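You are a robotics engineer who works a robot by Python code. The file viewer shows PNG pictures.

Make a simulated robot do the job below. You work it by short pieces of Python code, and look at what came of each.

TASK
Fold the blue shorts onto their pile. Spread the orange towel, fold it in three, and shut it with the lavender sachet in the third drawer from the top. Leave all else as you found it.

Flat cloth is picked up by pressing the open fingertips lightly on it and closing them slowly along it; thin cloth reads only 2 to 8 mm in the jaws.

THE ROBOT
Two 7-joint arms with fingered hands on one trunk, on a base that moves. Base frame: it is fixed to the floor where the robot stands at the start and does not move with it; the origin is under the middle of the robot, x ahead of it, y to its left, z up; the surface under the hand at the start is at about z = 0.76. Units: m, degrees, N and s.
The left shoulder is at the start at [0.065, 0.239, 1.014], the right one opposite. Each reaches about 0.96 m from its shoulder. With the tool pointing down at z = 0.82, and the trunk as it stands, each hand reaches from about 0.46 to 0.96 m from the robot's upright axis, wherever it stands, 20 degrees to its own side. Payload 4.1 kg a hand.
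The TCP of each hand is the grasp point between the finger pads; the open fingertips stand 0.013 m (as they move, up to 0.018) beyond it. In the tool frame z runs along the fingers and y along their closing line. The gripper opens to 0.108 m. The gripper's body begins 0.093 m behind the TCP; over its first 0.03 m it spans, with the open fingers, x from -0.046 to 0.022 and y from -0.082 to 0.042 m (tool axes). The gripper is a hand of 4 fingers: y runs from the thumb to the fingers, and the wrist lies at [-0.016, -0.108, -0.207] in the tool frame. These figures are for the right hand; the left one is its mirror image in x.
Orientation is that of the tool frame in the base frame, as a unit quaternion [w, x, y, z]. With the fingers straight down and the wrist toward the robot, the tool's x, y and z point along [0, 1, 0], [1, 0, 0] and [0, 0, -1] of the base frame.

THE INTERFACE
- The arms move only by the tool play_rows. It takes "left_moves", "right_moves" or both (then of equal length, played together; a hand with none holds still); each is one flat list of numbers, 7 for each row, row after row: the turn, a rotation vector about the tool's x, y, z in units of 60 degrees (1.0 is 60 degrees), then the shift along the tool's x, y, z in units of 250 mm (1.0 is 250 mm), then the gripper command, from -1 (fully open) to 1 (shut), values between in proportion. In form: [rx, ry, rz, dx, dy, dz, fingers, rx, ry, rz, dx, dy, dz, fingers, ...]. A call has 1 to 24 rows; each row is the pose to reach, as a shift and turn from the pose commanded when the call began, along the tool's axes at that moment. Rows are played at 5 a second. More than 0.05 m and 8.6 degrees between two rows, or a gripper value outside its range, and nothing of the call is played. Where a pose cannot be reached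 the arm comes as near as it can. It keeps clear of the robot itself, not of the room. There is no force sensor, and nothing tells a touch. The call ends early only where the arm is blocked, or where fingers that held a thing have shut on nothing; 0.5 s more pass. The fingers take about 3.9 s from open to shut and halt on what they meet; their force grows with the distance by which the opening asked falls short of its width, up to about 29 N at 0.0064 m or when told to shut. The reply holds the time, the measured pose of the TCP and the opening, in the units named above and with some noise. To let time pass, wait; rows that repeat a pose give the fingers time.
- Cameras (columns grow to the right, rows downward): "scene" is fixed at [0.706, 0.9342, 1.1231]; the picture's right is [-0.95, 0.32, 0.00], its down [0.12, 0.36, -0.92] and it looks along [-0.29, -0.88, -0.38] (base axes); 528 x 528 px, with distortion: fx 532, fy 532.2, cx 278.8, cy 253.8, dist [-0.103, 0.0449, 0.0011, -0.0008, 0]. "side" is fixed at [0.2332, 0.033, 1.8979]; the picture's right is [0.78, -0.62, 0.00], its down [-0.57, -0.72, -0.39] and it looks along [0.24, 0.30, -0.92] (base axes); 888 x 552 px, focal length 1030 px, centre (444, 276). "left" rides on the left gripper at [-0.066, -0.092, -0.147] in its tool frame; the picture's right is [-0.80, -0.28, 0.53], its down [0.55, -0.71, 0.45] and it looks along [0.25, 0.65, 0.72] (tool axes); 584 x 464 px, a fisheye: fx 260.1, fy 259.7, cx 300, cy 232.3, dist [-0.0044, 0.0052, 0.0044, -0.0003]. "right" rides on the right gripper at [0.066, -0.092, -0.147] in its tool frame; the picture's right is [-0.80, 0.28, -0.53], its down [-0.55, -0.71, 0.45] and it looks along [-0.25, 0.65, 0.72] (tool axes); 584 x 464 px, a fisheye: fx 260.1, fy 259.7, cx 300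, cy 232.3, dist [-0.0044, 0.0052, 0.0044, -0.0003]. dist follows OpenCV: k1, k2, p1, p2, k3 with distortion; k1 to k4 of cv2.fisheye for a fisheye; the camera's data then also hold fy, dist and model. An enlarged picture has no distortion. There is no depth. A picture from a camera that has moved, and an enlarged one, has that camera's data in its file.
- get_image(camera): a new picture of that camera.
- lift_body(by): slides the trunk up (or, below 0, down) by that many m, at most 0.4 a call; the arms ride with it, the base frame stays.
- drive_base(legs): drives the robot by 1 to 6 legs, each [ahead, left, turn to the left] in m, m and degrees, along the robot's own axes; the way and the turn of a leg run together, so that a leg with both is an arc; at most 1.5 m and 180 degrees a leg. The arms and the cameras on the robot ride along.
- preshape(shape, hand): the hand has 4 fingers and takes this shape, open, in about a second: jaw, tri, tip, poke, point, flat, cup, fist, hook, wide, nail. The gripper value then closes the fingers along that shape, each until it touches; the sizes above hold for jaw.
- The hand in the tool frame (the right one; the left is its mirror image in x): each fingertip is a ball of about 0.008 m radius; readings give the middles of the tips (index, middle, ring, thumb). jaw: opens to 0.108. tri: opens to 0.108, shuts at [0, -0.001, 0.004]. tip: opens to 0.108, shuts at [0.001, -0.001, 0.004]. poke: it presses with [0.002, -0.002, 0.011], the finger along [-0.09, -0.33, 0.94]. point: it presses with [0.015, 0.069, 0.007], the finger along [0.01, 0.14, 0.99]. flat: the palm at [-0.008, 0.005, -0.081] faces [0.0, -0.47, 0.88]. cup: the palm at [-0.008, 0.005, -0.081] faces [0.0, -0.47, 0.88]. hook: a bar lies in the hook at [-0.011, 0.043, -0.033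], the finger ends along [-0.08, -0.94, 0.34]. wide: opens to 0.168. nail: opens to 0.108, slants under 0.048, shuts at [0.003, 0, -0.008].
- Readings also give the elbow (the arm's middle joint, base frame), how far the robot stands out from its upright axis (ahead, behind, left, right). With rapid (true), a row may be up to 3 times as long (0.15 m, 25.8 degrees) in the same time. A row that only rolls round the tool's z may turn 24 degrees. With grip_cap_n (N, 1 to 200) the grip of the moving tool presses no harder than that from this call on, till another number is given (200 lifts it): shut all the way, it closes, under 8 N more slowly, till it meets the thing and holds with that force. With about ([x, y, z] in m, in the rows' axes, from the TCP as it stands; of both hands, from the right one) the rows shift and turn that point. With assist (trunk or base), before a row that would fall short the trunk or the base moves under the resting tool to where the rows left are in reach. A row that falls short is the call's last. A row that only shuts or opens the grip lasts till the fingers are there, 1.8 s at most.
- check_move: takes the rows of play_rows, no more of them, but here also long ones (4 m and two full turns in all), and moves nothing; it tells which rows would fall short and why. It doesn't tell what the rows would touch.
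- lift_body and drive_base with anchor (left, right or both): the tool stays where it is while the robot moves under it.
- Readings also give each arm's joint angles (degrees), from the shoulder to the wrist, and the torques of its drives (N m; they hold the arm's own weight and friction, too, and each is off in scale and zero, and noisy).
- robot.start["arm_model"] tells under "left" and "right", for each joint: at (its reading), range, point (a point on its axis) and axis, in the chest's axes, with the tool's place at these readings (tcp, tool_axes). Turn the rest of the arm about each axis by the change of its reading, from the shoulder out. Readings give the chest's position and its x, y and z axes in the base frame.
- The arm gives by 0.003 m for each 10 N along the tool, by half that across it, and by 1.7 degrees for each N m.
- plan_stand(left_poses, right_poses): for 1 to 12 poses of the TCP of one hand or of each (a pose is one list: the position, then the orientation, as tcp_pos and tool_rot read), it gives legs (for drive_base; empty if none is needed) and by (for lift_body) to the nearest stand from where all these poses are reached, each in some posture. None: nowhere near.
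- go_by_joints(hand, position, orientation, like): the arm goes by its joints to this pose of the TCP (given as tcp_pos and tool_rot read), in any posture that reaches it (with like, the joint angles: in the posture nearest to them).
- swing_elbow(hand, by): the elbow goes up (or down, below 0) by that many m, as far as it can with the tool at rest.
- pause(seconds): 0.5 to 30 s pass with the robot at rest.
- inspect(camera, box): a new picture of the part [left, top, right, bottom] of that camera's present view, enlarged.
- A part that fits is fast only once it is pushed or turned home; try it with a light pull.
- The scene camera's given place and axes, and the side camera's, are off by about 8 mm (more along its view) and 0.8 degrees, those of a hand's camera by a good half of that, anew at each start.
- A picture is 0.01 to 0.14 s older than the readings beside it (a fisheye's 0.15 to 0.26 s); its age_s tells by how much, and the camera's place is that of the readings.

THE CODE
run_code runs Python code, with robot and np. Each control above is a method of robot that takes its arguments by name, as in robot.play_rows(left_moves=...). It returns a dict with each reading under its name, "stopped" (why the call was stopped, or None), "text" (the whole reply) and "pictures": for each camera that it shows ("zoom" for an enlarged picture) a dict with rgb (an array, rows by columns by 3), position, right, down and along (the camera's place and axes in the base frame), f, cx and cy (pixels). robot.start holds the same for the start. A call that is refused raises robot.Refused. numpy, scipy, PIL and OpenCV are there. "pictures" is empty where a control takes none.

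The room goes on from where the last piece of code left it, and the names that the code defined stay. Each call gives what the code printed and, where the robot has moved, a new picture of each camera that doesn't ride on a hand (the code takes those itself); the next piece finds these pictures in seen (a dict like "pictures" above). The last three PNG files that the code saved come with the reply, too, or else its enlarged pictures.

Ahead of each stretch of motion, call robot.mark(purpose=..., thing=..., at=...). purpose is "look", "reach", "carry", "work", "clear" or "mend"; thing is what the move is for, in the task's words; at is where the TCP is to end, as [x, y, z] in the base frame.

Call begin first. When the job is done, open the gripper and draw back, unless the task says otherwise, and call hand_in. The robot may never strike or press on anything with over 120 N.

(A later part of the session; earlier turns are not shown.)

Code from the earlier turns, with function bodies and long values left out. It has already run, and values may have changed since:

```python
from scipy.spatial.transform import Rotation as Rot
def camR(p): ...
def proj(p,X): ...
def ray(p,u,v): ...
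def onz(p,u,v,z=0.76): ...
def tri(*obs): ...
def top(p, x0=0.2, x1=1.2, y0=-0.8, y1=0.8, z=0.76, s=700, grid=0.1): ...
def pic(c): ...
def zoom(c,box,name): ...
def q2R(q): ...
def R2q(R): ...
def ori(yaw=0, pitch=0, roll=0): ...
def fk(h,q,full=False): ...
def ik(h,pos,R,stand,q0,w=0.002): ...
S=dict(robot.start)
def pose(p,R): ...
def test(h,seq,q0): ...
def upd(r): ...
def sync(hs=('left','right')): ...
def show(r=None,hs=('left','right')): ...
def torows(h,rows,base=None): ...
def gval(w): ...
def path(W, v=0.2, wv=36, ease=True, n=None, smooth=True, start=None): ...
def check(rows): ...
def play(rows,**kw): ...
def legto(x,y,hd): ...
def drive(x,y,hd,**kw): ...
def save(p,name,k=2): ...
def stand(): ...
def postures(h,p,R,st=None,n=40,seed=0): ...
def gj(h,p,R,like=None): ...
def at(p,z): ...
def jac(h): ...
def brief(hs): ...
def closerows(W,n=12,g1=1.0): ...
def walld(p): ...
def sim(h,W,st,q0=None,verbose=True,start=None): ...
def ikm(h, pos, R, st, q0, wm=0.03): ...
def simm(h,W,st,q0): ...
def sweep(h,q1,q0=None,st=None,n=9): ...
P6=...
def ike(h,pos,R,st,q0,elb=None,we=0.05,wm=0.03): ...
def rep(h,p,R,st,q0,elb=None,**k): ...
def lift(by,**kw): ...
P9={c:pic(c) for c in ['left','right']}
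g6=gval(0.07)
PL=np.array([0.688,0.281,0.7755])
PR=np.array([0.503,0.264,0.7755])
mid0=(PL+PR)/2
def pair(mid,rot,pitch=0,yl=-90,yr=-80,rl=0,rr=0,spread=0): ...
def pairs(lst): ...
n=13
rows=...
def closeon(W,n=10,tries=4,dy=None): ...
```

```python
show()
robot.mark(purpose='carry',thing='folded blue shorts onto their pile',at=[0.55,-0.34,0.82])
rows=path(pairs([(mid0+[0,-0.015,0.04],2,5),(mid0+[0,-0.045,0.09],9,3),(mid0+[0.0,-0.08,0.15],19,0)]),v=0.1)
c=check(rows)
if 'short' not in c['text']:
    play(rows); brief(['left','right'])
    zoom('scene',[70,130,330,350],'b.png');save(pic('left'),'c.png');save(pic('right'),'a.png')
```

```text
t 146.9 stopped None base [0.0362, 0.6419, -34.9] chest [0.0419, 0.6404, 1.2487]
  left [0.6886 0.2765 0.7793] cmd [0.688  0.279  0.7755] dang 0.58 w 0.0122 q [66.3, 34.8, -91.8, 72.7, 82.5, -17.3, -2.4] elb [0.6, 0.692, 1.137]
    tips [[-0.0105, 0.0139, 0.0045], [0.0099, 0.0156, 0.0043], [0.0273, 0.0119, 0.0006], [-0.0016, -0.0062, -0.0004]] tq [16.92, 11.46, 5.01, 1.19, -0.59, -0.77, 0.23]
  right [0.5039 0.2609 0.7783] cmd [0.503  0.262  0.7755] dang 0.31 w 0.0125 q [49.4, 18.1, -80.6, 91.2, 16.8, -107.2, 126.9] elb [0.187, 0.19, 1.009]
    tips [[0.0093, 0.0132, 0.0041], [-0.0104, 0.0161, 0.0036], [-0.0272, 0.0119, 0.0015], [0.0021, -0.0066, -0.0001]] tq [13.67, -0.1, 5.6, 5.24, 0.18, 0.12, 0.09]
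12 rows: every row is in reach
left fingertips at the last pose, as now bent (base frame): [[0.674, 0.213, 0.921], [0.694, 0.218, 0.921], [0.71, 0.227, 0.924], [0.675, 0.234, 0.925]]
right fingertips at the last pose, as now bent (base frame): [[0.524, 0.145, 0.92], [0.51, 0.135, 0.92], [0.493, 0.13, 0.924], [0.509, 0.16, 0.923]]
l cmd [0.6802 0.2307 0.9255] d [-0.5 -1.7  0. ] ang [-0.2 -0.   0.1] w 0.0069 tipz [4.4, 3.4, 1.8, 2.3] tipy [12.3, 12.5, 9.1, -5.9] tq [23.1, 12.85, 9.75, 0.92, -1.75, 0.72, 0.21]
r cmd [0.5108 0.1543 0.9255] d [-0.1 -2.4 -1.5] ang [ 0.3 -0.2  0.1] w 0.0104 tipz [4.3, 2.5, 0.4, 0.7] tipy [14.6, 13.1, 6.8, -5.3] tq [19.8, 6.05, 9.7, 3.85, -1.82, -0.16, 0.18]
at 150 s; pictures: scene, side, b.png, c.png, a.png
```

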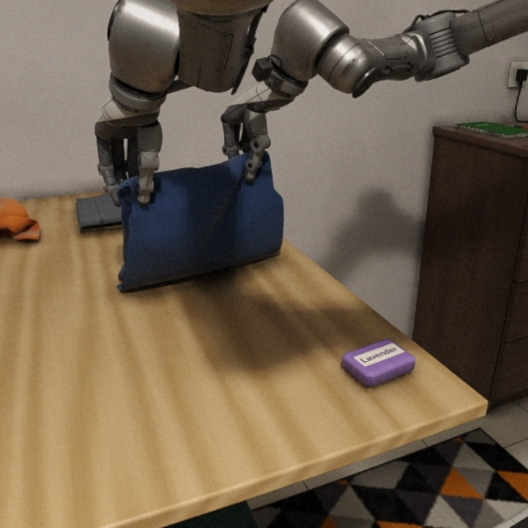

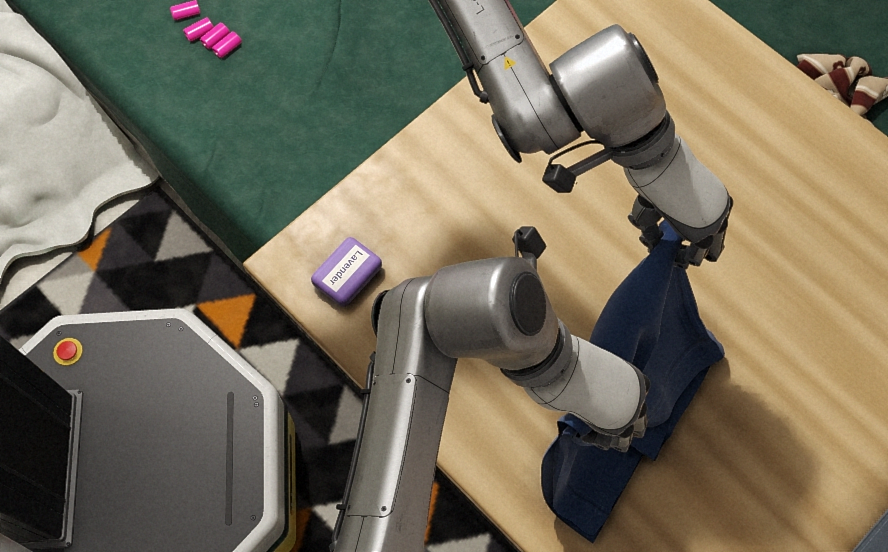

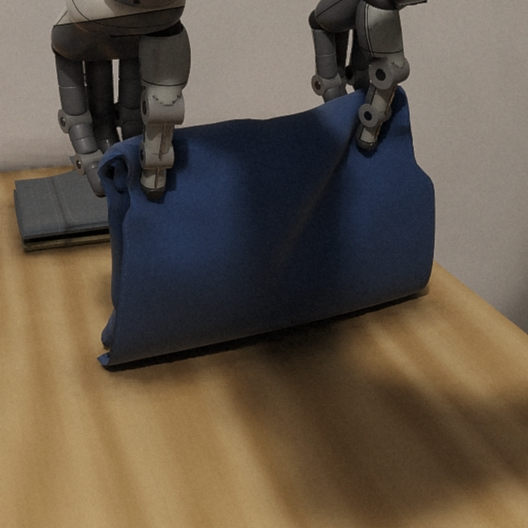

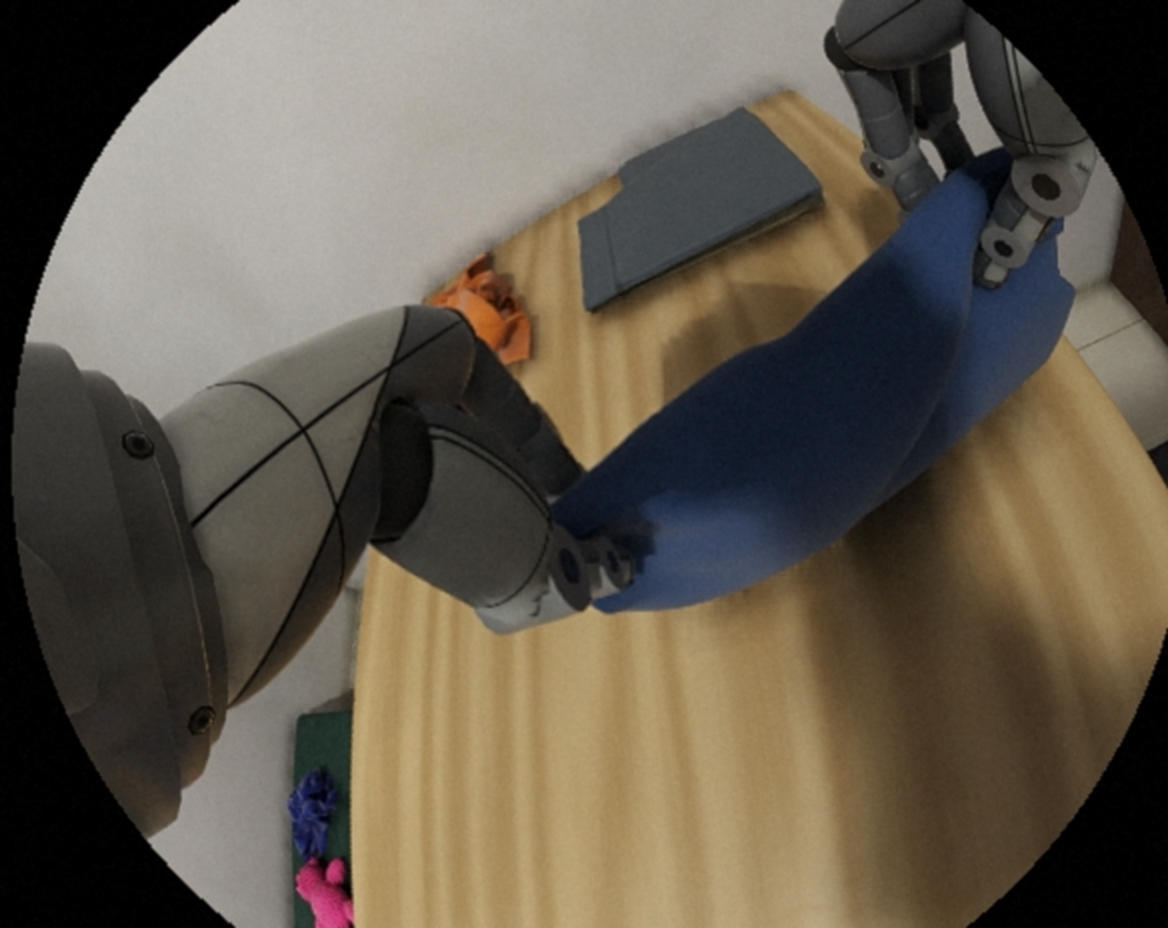

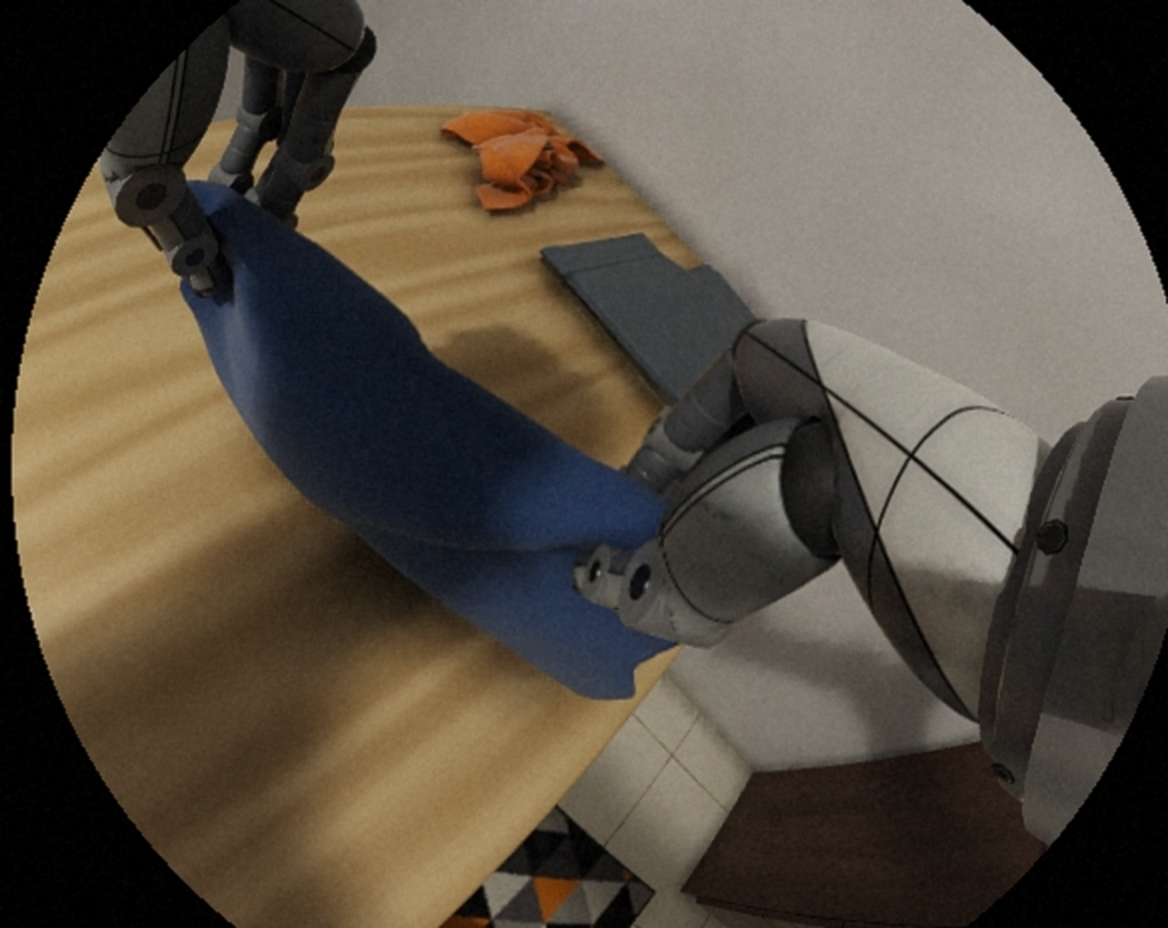

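```python
rows=path(pairs([([0.575,0.15,1.0],40,0),([0.548,0.11,1.06],64,0)]),v=0.15,wv=25)
c=check(rows)
if 'short' not in c['text']:
    play(rows); show()
    zoom('scene',[60,0,360,300],'b.png')
    Pa={c:pic(c) for c in ['left','right']}
    top(P9['right'],x0=0.4,x1=1.2,y0=-0.55,y1=-0.0,z=0.793,s=1200,grid=0.05).save('a.png');top(P6['right'],x0=0.4,x1=1.2,y0=-0.55,y1=-0.0,z=0.793,s=1200,grid=0.05).save('c.png')
```

```text
12 rows: every row is in reach
left fingertips at the last pose, as now bent (base frame): [[0.591, 0.188, 1.055], [0.596, 0.2, 1.055], [0.599, 0.217, 1.058], [0.574, 0.197, 1.057]]
right fingertips at the last pose, as now bent (base frame): [[0.53, 0.02, 1.054], [0.525, 0.008, 1.055], [0.515, -0.007, 1.057], [0.51, 0.025, 1.057]]
t 153.1 stopped None base [0.0362, 0.6419, -34.9] chest [0.0426, 0.6374, 1.2482]
  left [0.5801 0.1953 1.0599] cmd [0.5809 0.1969 1.06  ] dang 0.26 w 0.0069 q [88.4, 27.1, -80.1, 95.4, 53.6, -86.5, 97.9] elb [0.581, 0.592, 1.269]
    tips [[-0.0013, 0.0123, 0.0044], [0.0112, 0.0125, 0.0034], [0.0278, 0.0073, 0.0007], [-0.0025, -0.0058, 0.0012]] tq [21.69, 11.31, 9.56, -0.28, -2.07, -0.47, 0.21]
  right [0.5149 0.0193 1.0574] cmd [0.5151 0.0231 1.06  ] dang 0.38 w 0.0099 q [66.5, 59.8, -59.8, 100.3, 63.4, -62.0, 39.2] elb [0.06, 0.024, 1.226]
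    tips [[0.0036, 0.0146, 0.0043], [-0.01, 0.0131, 0.0025], [-0.0276, 0.0054, -0.0011], [0.0021, -0.0054, 0.0009]] tq [20.68, 10.55, 11.86, 1.47, -1.84, 0.62, 0.16]
at 154 s; pictures: scene, side, b.png, a.png, c.png
```

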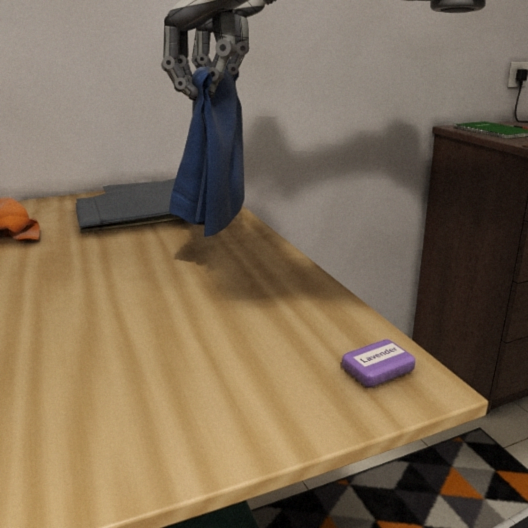

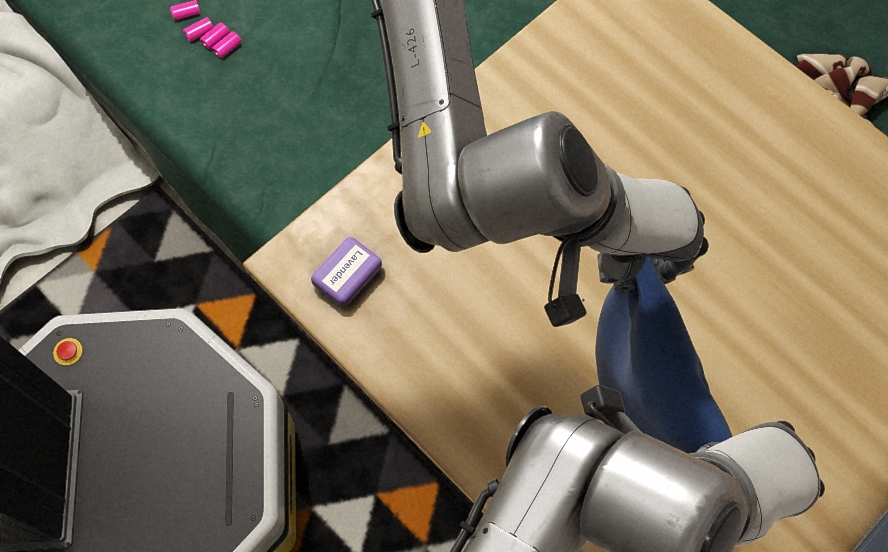

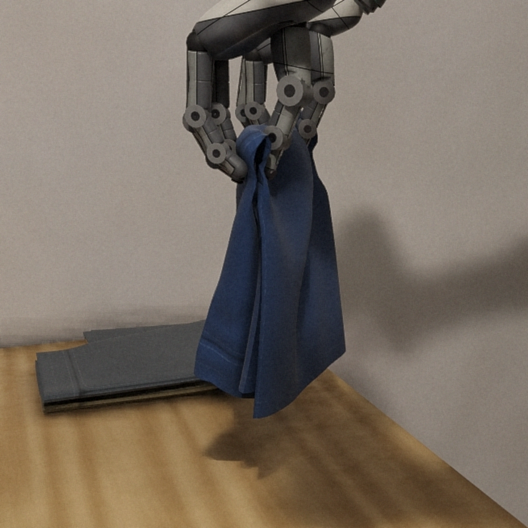

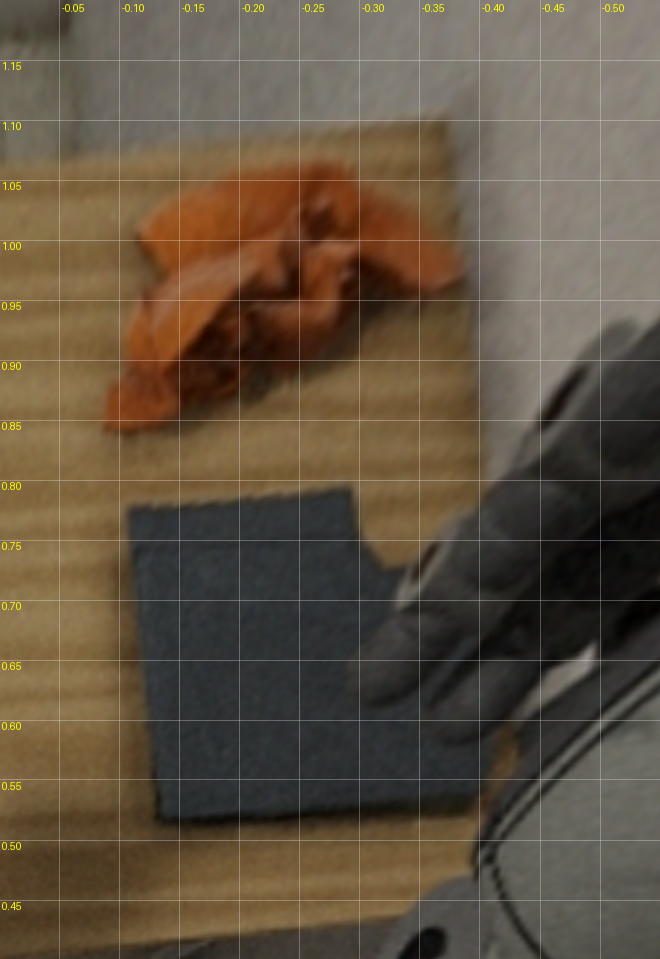

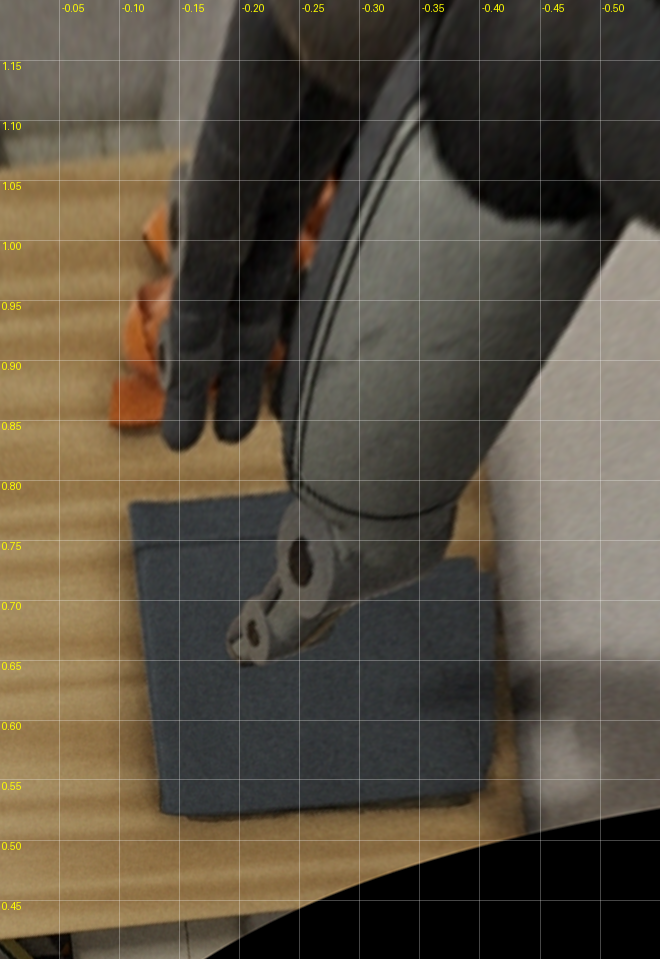

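```python
def swing(h,by):
    r=robot.swing_elbow(hand=h,by=float(by)); upd(r); sync([h])
    if r['stopped']: print('STOPPED',r['stopped'])
    return r
def after(p,st):
    x0,y0,h0=S['robot x, y, heading']; rel=Rot.from_euler('z',-h0,degrees=True).apply(np.array(p)-[x0,y0,0])
    return Rot.from_euler('z',st[2],degrees=True).apply(rel)+[st[0],st[1],0]
def armpts(h):
    x,y,hd,cz=stand(); Rb=Rot.from_euler('z',hd,degrees=True); a,b,pts=fk(h,np.array(S[h+'_joint angles']),True)
    off=np.array(S[h+'_tcp_pos'])-(Rb.apply(a)+[x,y,cz])
    return [Rb.apply(k)+[x,y,cz]+off for k in pts]
swing('right',-0.2); show(hs=['right'])
for st in [(0.04,0.08,-12),(0.04,0.10,-13)]:
    for n,p in [('elb',S['right_elbow']),('wr',armpts('right')[5]),('tcpR',S['right_tcp_pos']),('tcpL',S['left_tcp_pos'])]:
        a=after(p,st); print(st,n,a.round(3),round(walld(a),3))
```

```text
t 157.1 stopped None base [0.0362, 0.6419, -34.9] chest [0.0433, 0.6379, 1.2487]
  right [0.5147 0.0197 1.0561] cmd [0.5147 0.0197 1.0561] dang 0.0 w 0.0099 q [49.4, 12.2, 4.6, 92.8, 20.0, -103.5, -2.8] elb [0.207, 0.191, 1.028]
    tips [[0.0022, 0.0139, 0.0038], [-0.01, 0.0131, 0.0025], [-0.0276, 0.0054, -0.0011], [0.0021, -0.0054, 0.0009]] tq [22.73, 7.1, 2.42, 8.17, -1.0, 1.07, 0.07]
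(0.04, 0.08, -12) elb [ 0.373 -0.269  1.028] 0.219
(0.04, 0.08, -12) wr [ 0.617 -0.334  1.263] 0.127
(0.04, 0.08, -12) tcpR [ 0.723 -0.307  1.056] 0.143
(0.04, 0.08, -12) tcpL [ 0.714 -0.12   1.059] 0.33
(0.04, 0.1, -13) elb [ 0.367 -0.255  1.028] 0.234
(0.04, 0.1, -13) wr [ 0.609 -0.324  1.263] 0.138
(0.04, 0.1, -13) tcpR [ 0.716 -0.299  1.056] 0.152
(0.04, 0.1, -13) tcpL [ 0.711 -0.111  1.059] 0.338
at 157 s; pictures: scene, side
```

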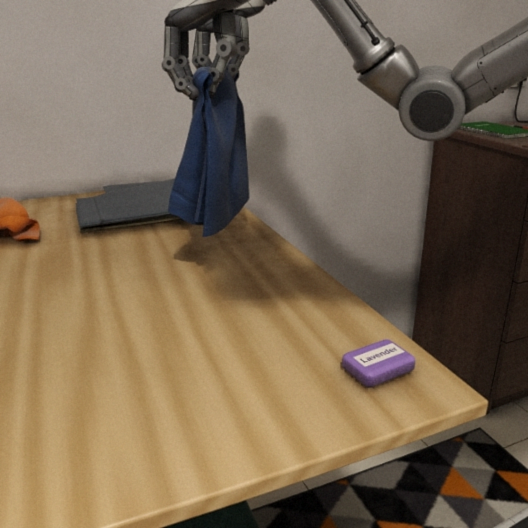

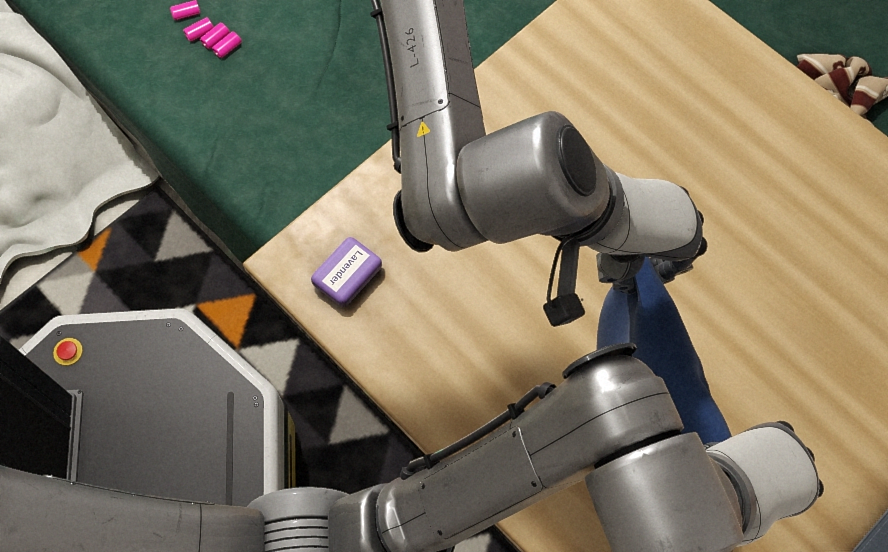

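```python
robot.mark(purpose='carry',thing='folded blue shorts onto their pile',at=[0.55,-0.34,0.82])
drive(0.045,0.08,-12); show()
Pa={c:pic(c) for c in ['left','right']}
zs=zoom('scene',[30,30,260,260],'a.png');save(Pa['left'],'b.png');save(Pa['right'],'c.png')
```

```text
t 161.1 stopped None base [0.0456, 0.0852, -12.3] chest [0.0628, 0.0682, 1.2473]
  left [ 0.7217 -0.1186  1.0599] cmd [ 0.7217 -0.1186  1.0599] dang 0.0 w 0.0069 q [88.2, 29.2, -79.7, 99.2, 52.9, -87.4, 99.4] elb [0.569, 0.26, 1.272]
    tips [[-0.0013, 0.0123, 0.0044], [0.0106, 0.0117, 0.0041], [0.0278, 0.0073, 0.0007], [-0.0025, -0.0058, 0.0012]] tq [21.33, 12.17, 10.35, 0.48, -2.12, -0.57, 0.37]
  right [ 0.7297 -0.3058  1.0574] cmd [ 0.7297 -0.3058  1.0574] dang 0.0 w 0.0099 q [49.6, 11.6, 3.7, 95.4, 19.1, -105.5, -1.7] elb [0.381, -0.264, 1.028]
    tips [[0.0022, 0.0139, 0.0038], [-0.01, 0.0131, 0.0025], [-0.0276, 0.0054, -0.0011], [0.0021, -0.0054, 0.0009]] tq [21.95, 6.23, 2.46, 8.6, -1.03, 1.09, 0.19]
at 161 s; pictures: scene, side, a.png, b.png, c.png
```

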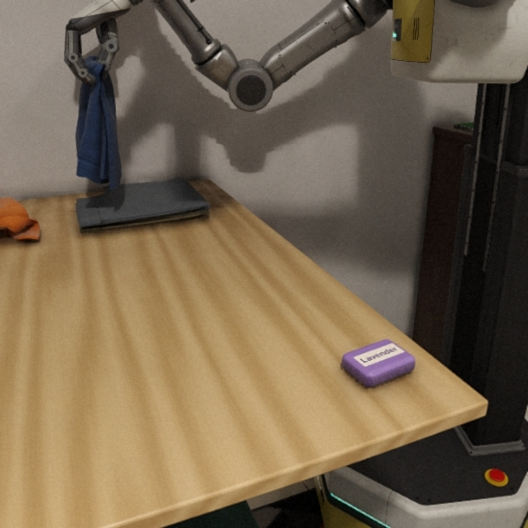

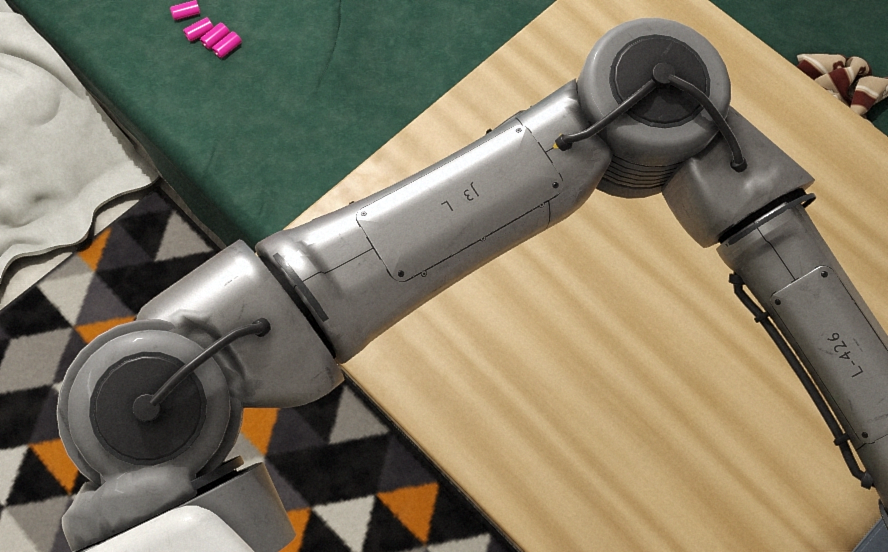

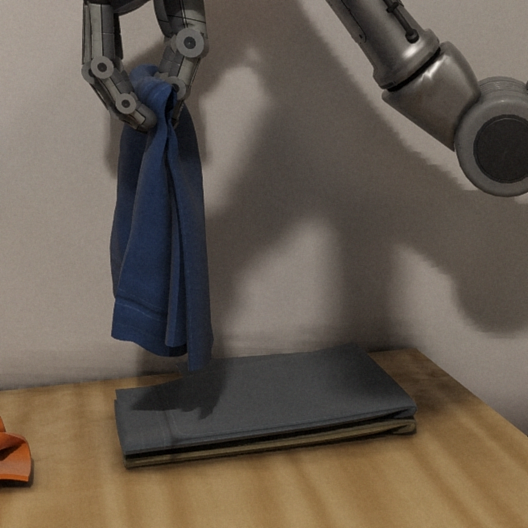

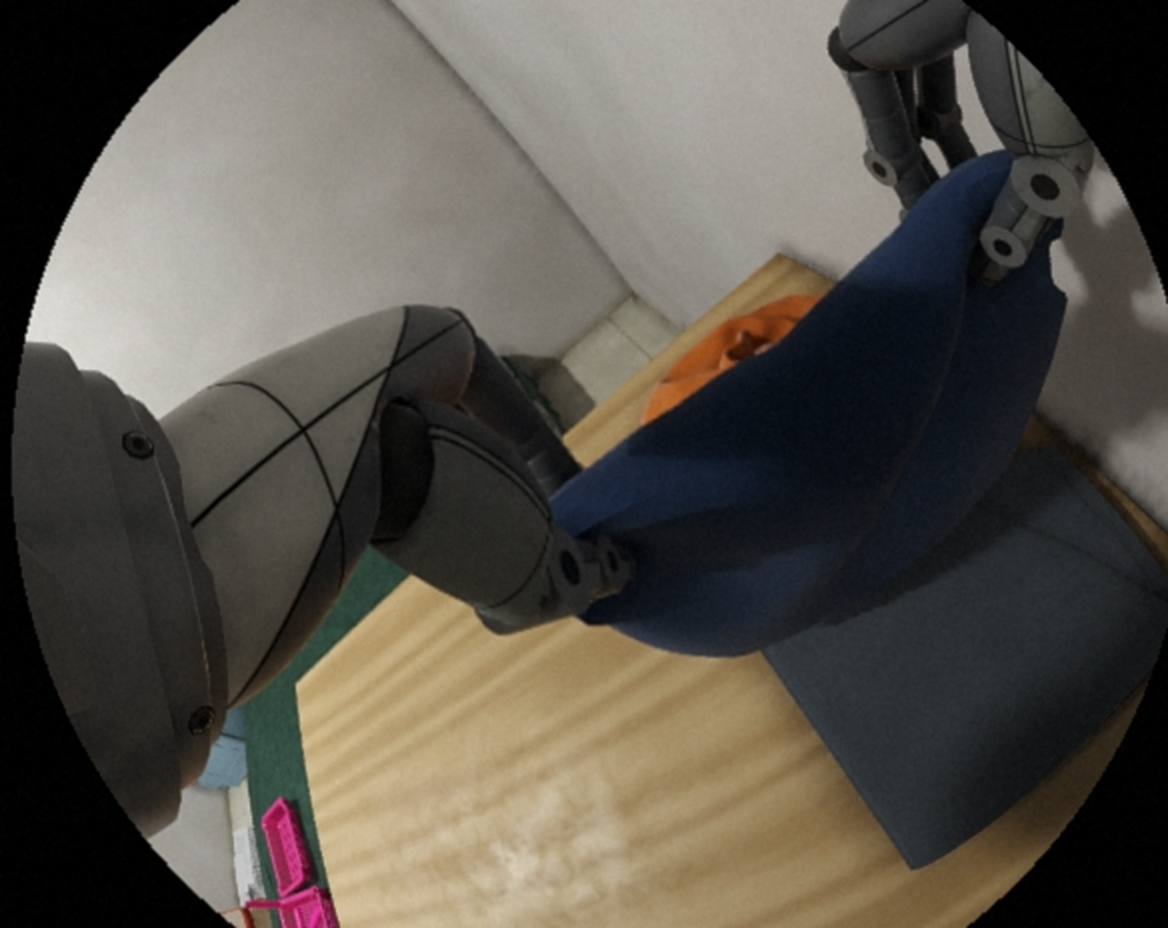

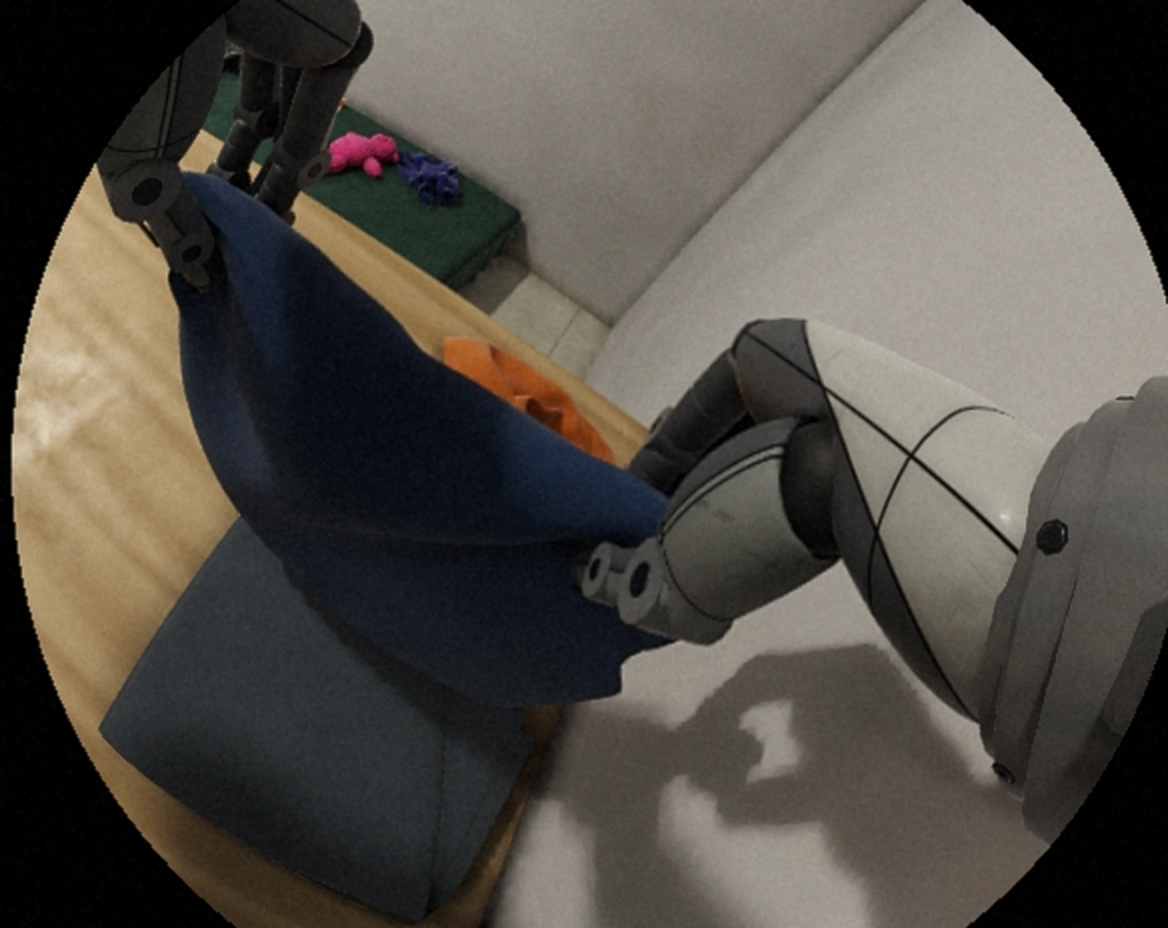

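```python
rows=path(pairs([([0.785,-0.236,1.05],90,0),([0.785,-0.237,1.025],90,0),([0.75,-0.24,0.995],90,4),([0.70,-0.245,0.955],90,9)]),v=0.1,wv=25)
rest=path(pairs([([0.785,-0.236,1.05],90,0),([0.70,-0.245,0.955],90,9),([0.62,-0.252,0.885],90,17),([0.555,-0.258,0.825],90,25)]),v=0.1,wv=25)
c=check(rows);c2=check(rest)
if 'short' not in c['text']:
    play(rows); show(); print('wall',walld(S['right_elbow']),walld(armpts('right')[5]))
    Pa={c:pic(c) for c in ['left','right']}
    zs=zoom('scene',[30,60,260,260],'a.png');save(Pa['left'],'b.png');save(Pa['right'],'c.png')
```

```text
13 rows: every row is in reach
left fingertips at the last pose, as now bent (base frame): [[0.705, -0.154, 0.953], [0.704, -0.141, 0.953], [0.698, -0.124, 0.955], [0.685, -0.154, 0.953]]
right fingertips at the last pose, as now bent (base frame): [[0.722, -0.332, 0.953], [0.723, -0.344, 0.954], [0.718, -0.362, 0.957], [0.703, -0.335, 0.953]]
22 rows: every row is in reach
left fingertips at the last pose, as now bent (base frame): [[0.56, -0.167, 0.827], [0.559, -0.154, 0.826], [0.553, -0.137, 0.827], [0.541, -0.167, 0.821]]
right fingertips at the last pose, as now bent (base frame): [[0.577, -0.345, 0.827], [0.577, -0.357, 0.828], [0.572, -0.375, 0.828], [0.558, -0.348, 0.822]]
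t 167.6 stopped None base [0.0454, 0.0853, -12.3] chest [0.0618, 0.0679, 1.2471]
  left [ 0.6908 -0.1527  0.9551] cmd [ 0.6915 -0.1525  0.955 ] dang 0.24 w 0.0069 q [81.3, 19.2, -89.6, 96.3, 35.8, -89.8, 113.2] elb [0.557, 0.214, 1.201]
    tips [[-0.0001, 0.0124, 0.005], [0.0106, 0.0117, 0.0041], [0.0273, 0.0068, -0.0001], [-0.0025, -0.0058, 0.0012]] tq [21.11, 9.75, 9.48, 0.62, -1.96, -0.5, 0.26]
  right [ 0.7074 -0.338   0.9537] cmd [ 0.7085 -0.3375  0.955 ] dang 0.29 w 0.0099 q [33.7, 11.4, 5.9, 100.7, 22.7, -88.3, -11.3] elb [0.3, -0.27, 0.951]
    tips [[0.0022, 0.0139, 0.0038], [-0.01, 0.0131, 0.0025], [-0.0276, 0.0054, -0.0011], [0.0021, -0.0054, 0.0009]] tq [19.28, 5.83, 2.47, 9.72, -0.86, 1.32, 0.24]
wall 0.22564612326043737 0.09495826453519735
at 168 s; pictures: scene, side, a.png, b.png, c.png
```

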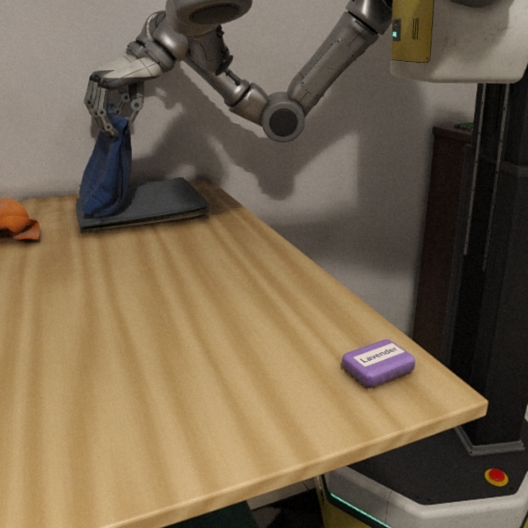

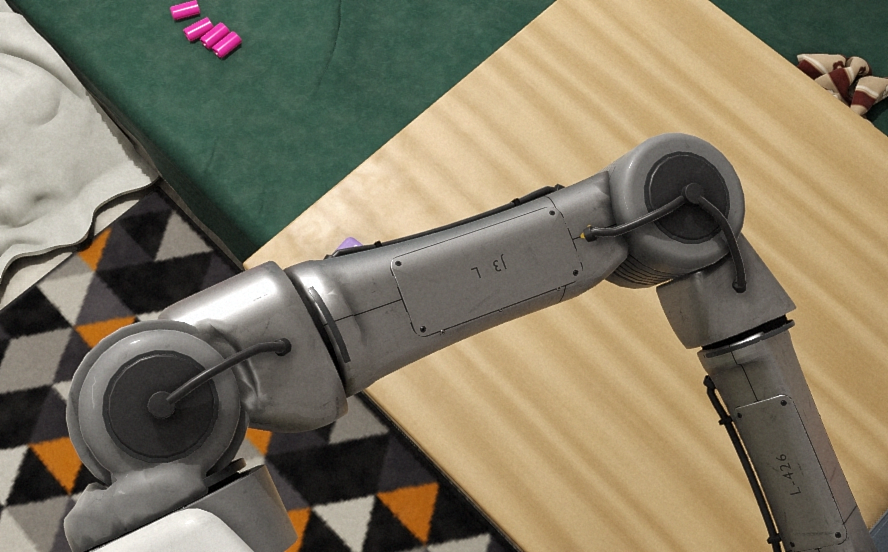

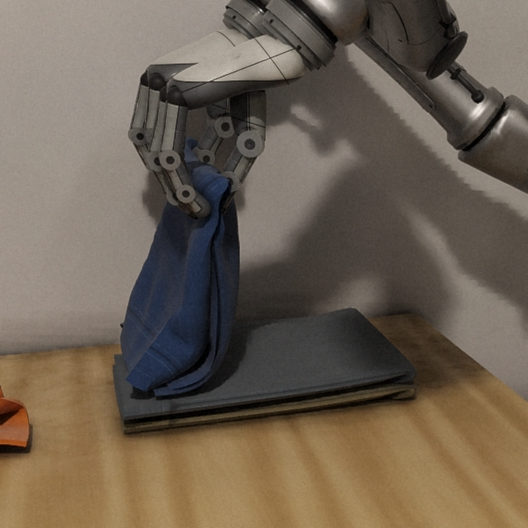

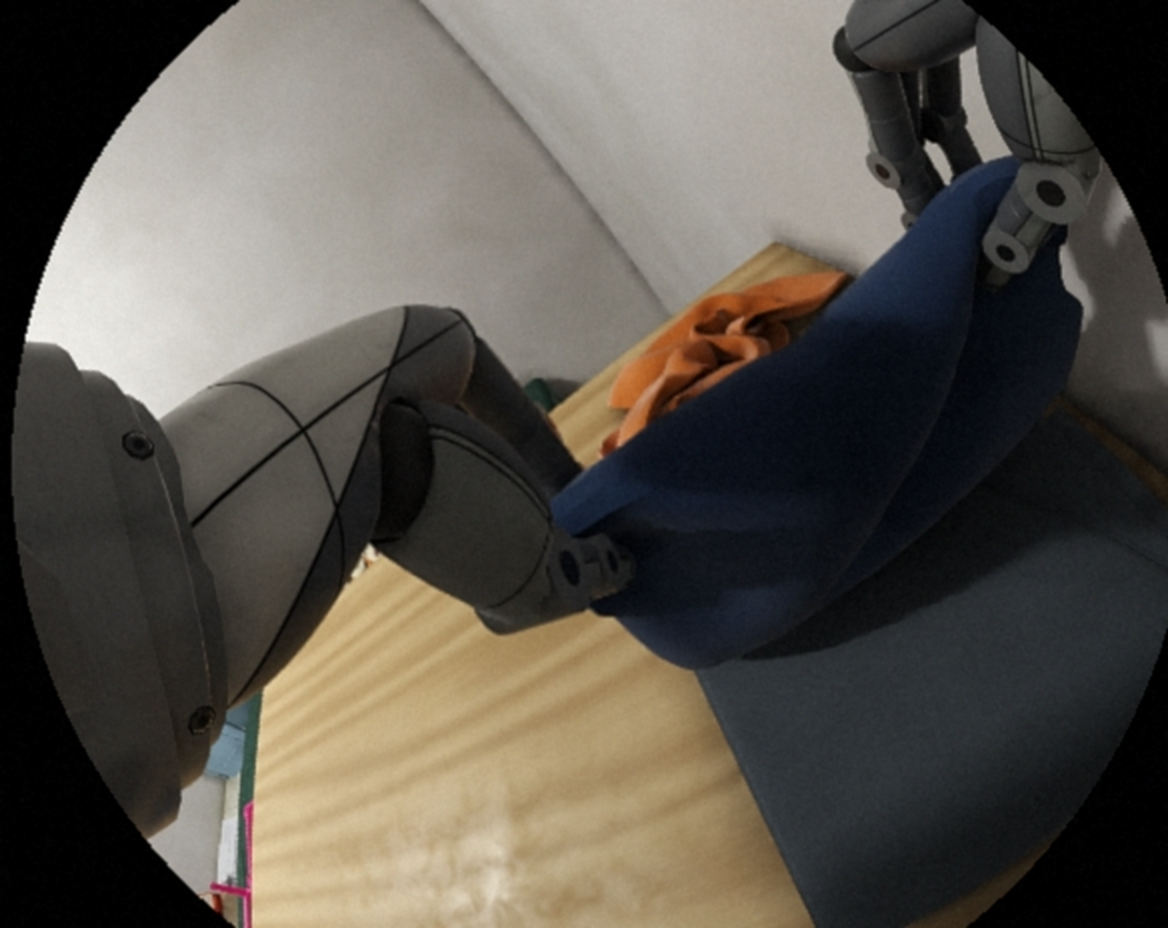

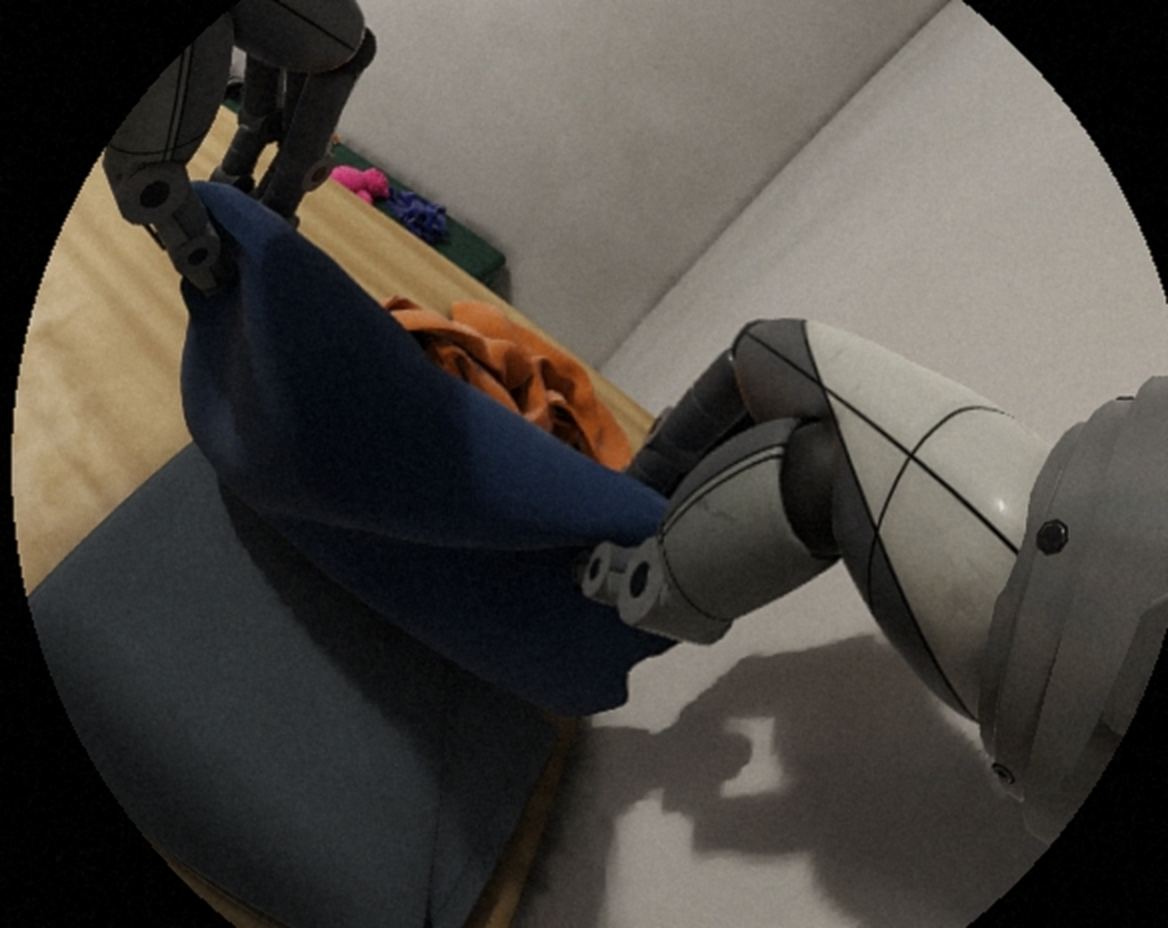

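```python
rows=path(pairs([([0.62,-0.251,0.885],90,17),([0.556,-0.256,0.825],90,26)]),v=0.1,wv=25)
c=check(rows)
if 'short' not in c['text']:
    play(rows); show(); print('wall',walld(S['right_elbow']),walld(armpts('right')[5]))
    Pa={c:pic(c) for c in ['left','right']}
    zs=zoom('scene',[50,110,250,260],'a.png');save(Pa['left'],'b.png');save(Pa['right'],'c.png')
```

```text
12 rows: every row is in reach
left fingertips at the last pose, as now bent (base frame): [[0.561, -0.164, 0.827], [0.56, -0.152, 0.826], [0.553, -0.135, 0.828], [0.542, -0.165, 0.821]]
right fingertips at the last pose, as now bent (base frame): [[0.577, -0.343, 0.828], [0.578, -0.355, 0.828], [0.573, -0.373, 0.828], [0.559, -0.346, 0.822]]
t 172.0 stopped None base [0.0454, 0.0853, -12.3] chest [0.06, 0.0675, 1.2472]
  left [ 0.5471 -0.1639  0.8247] cmd [ 0.5475 -0.1635  0.825 ] dang 0.26 w 0.0069 q [69.3, 2.3, -110.0, 95.4, 14.1, -108.1, 135.1] elb [0.497, 0.146, 1.088]
    tips [[-0.0001, 0.0124, 0.005], [0.011, 0.0125, 0.0034], [0.0273, 0.0068, -0.0001], [-0.0025, -0.0058, 0.0012]] tq [16.49, 1.71, 7.89, 2.67, -1.68, -0.91, 0.37]
  right [ 0.5635 -0.3477  0.8253] cmd [ 0.5645 -0.3485  0.825 ] dang 0.14 w 0.0099 q [-0.9, 11.2, 6.7, 117.3, 36.7, -58.1, -24.4] elb [0.076, -0.248, 0.869]
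    tips [[0.0022, 0.0139, 0.0038], [-0.01, 0.0131, 0.0025], [-0.0276, 0.0054, -0.0011], [0.0021, -0.0054, 0.0009]] tq [7.86, 3.48, 2.45, 10.36, -0.54, 1.17, 0.32]
wall 0.27200795228628233 0.09550445353240476
at 172 s; pictures: scene, side, a.png, b.png, c.png
```

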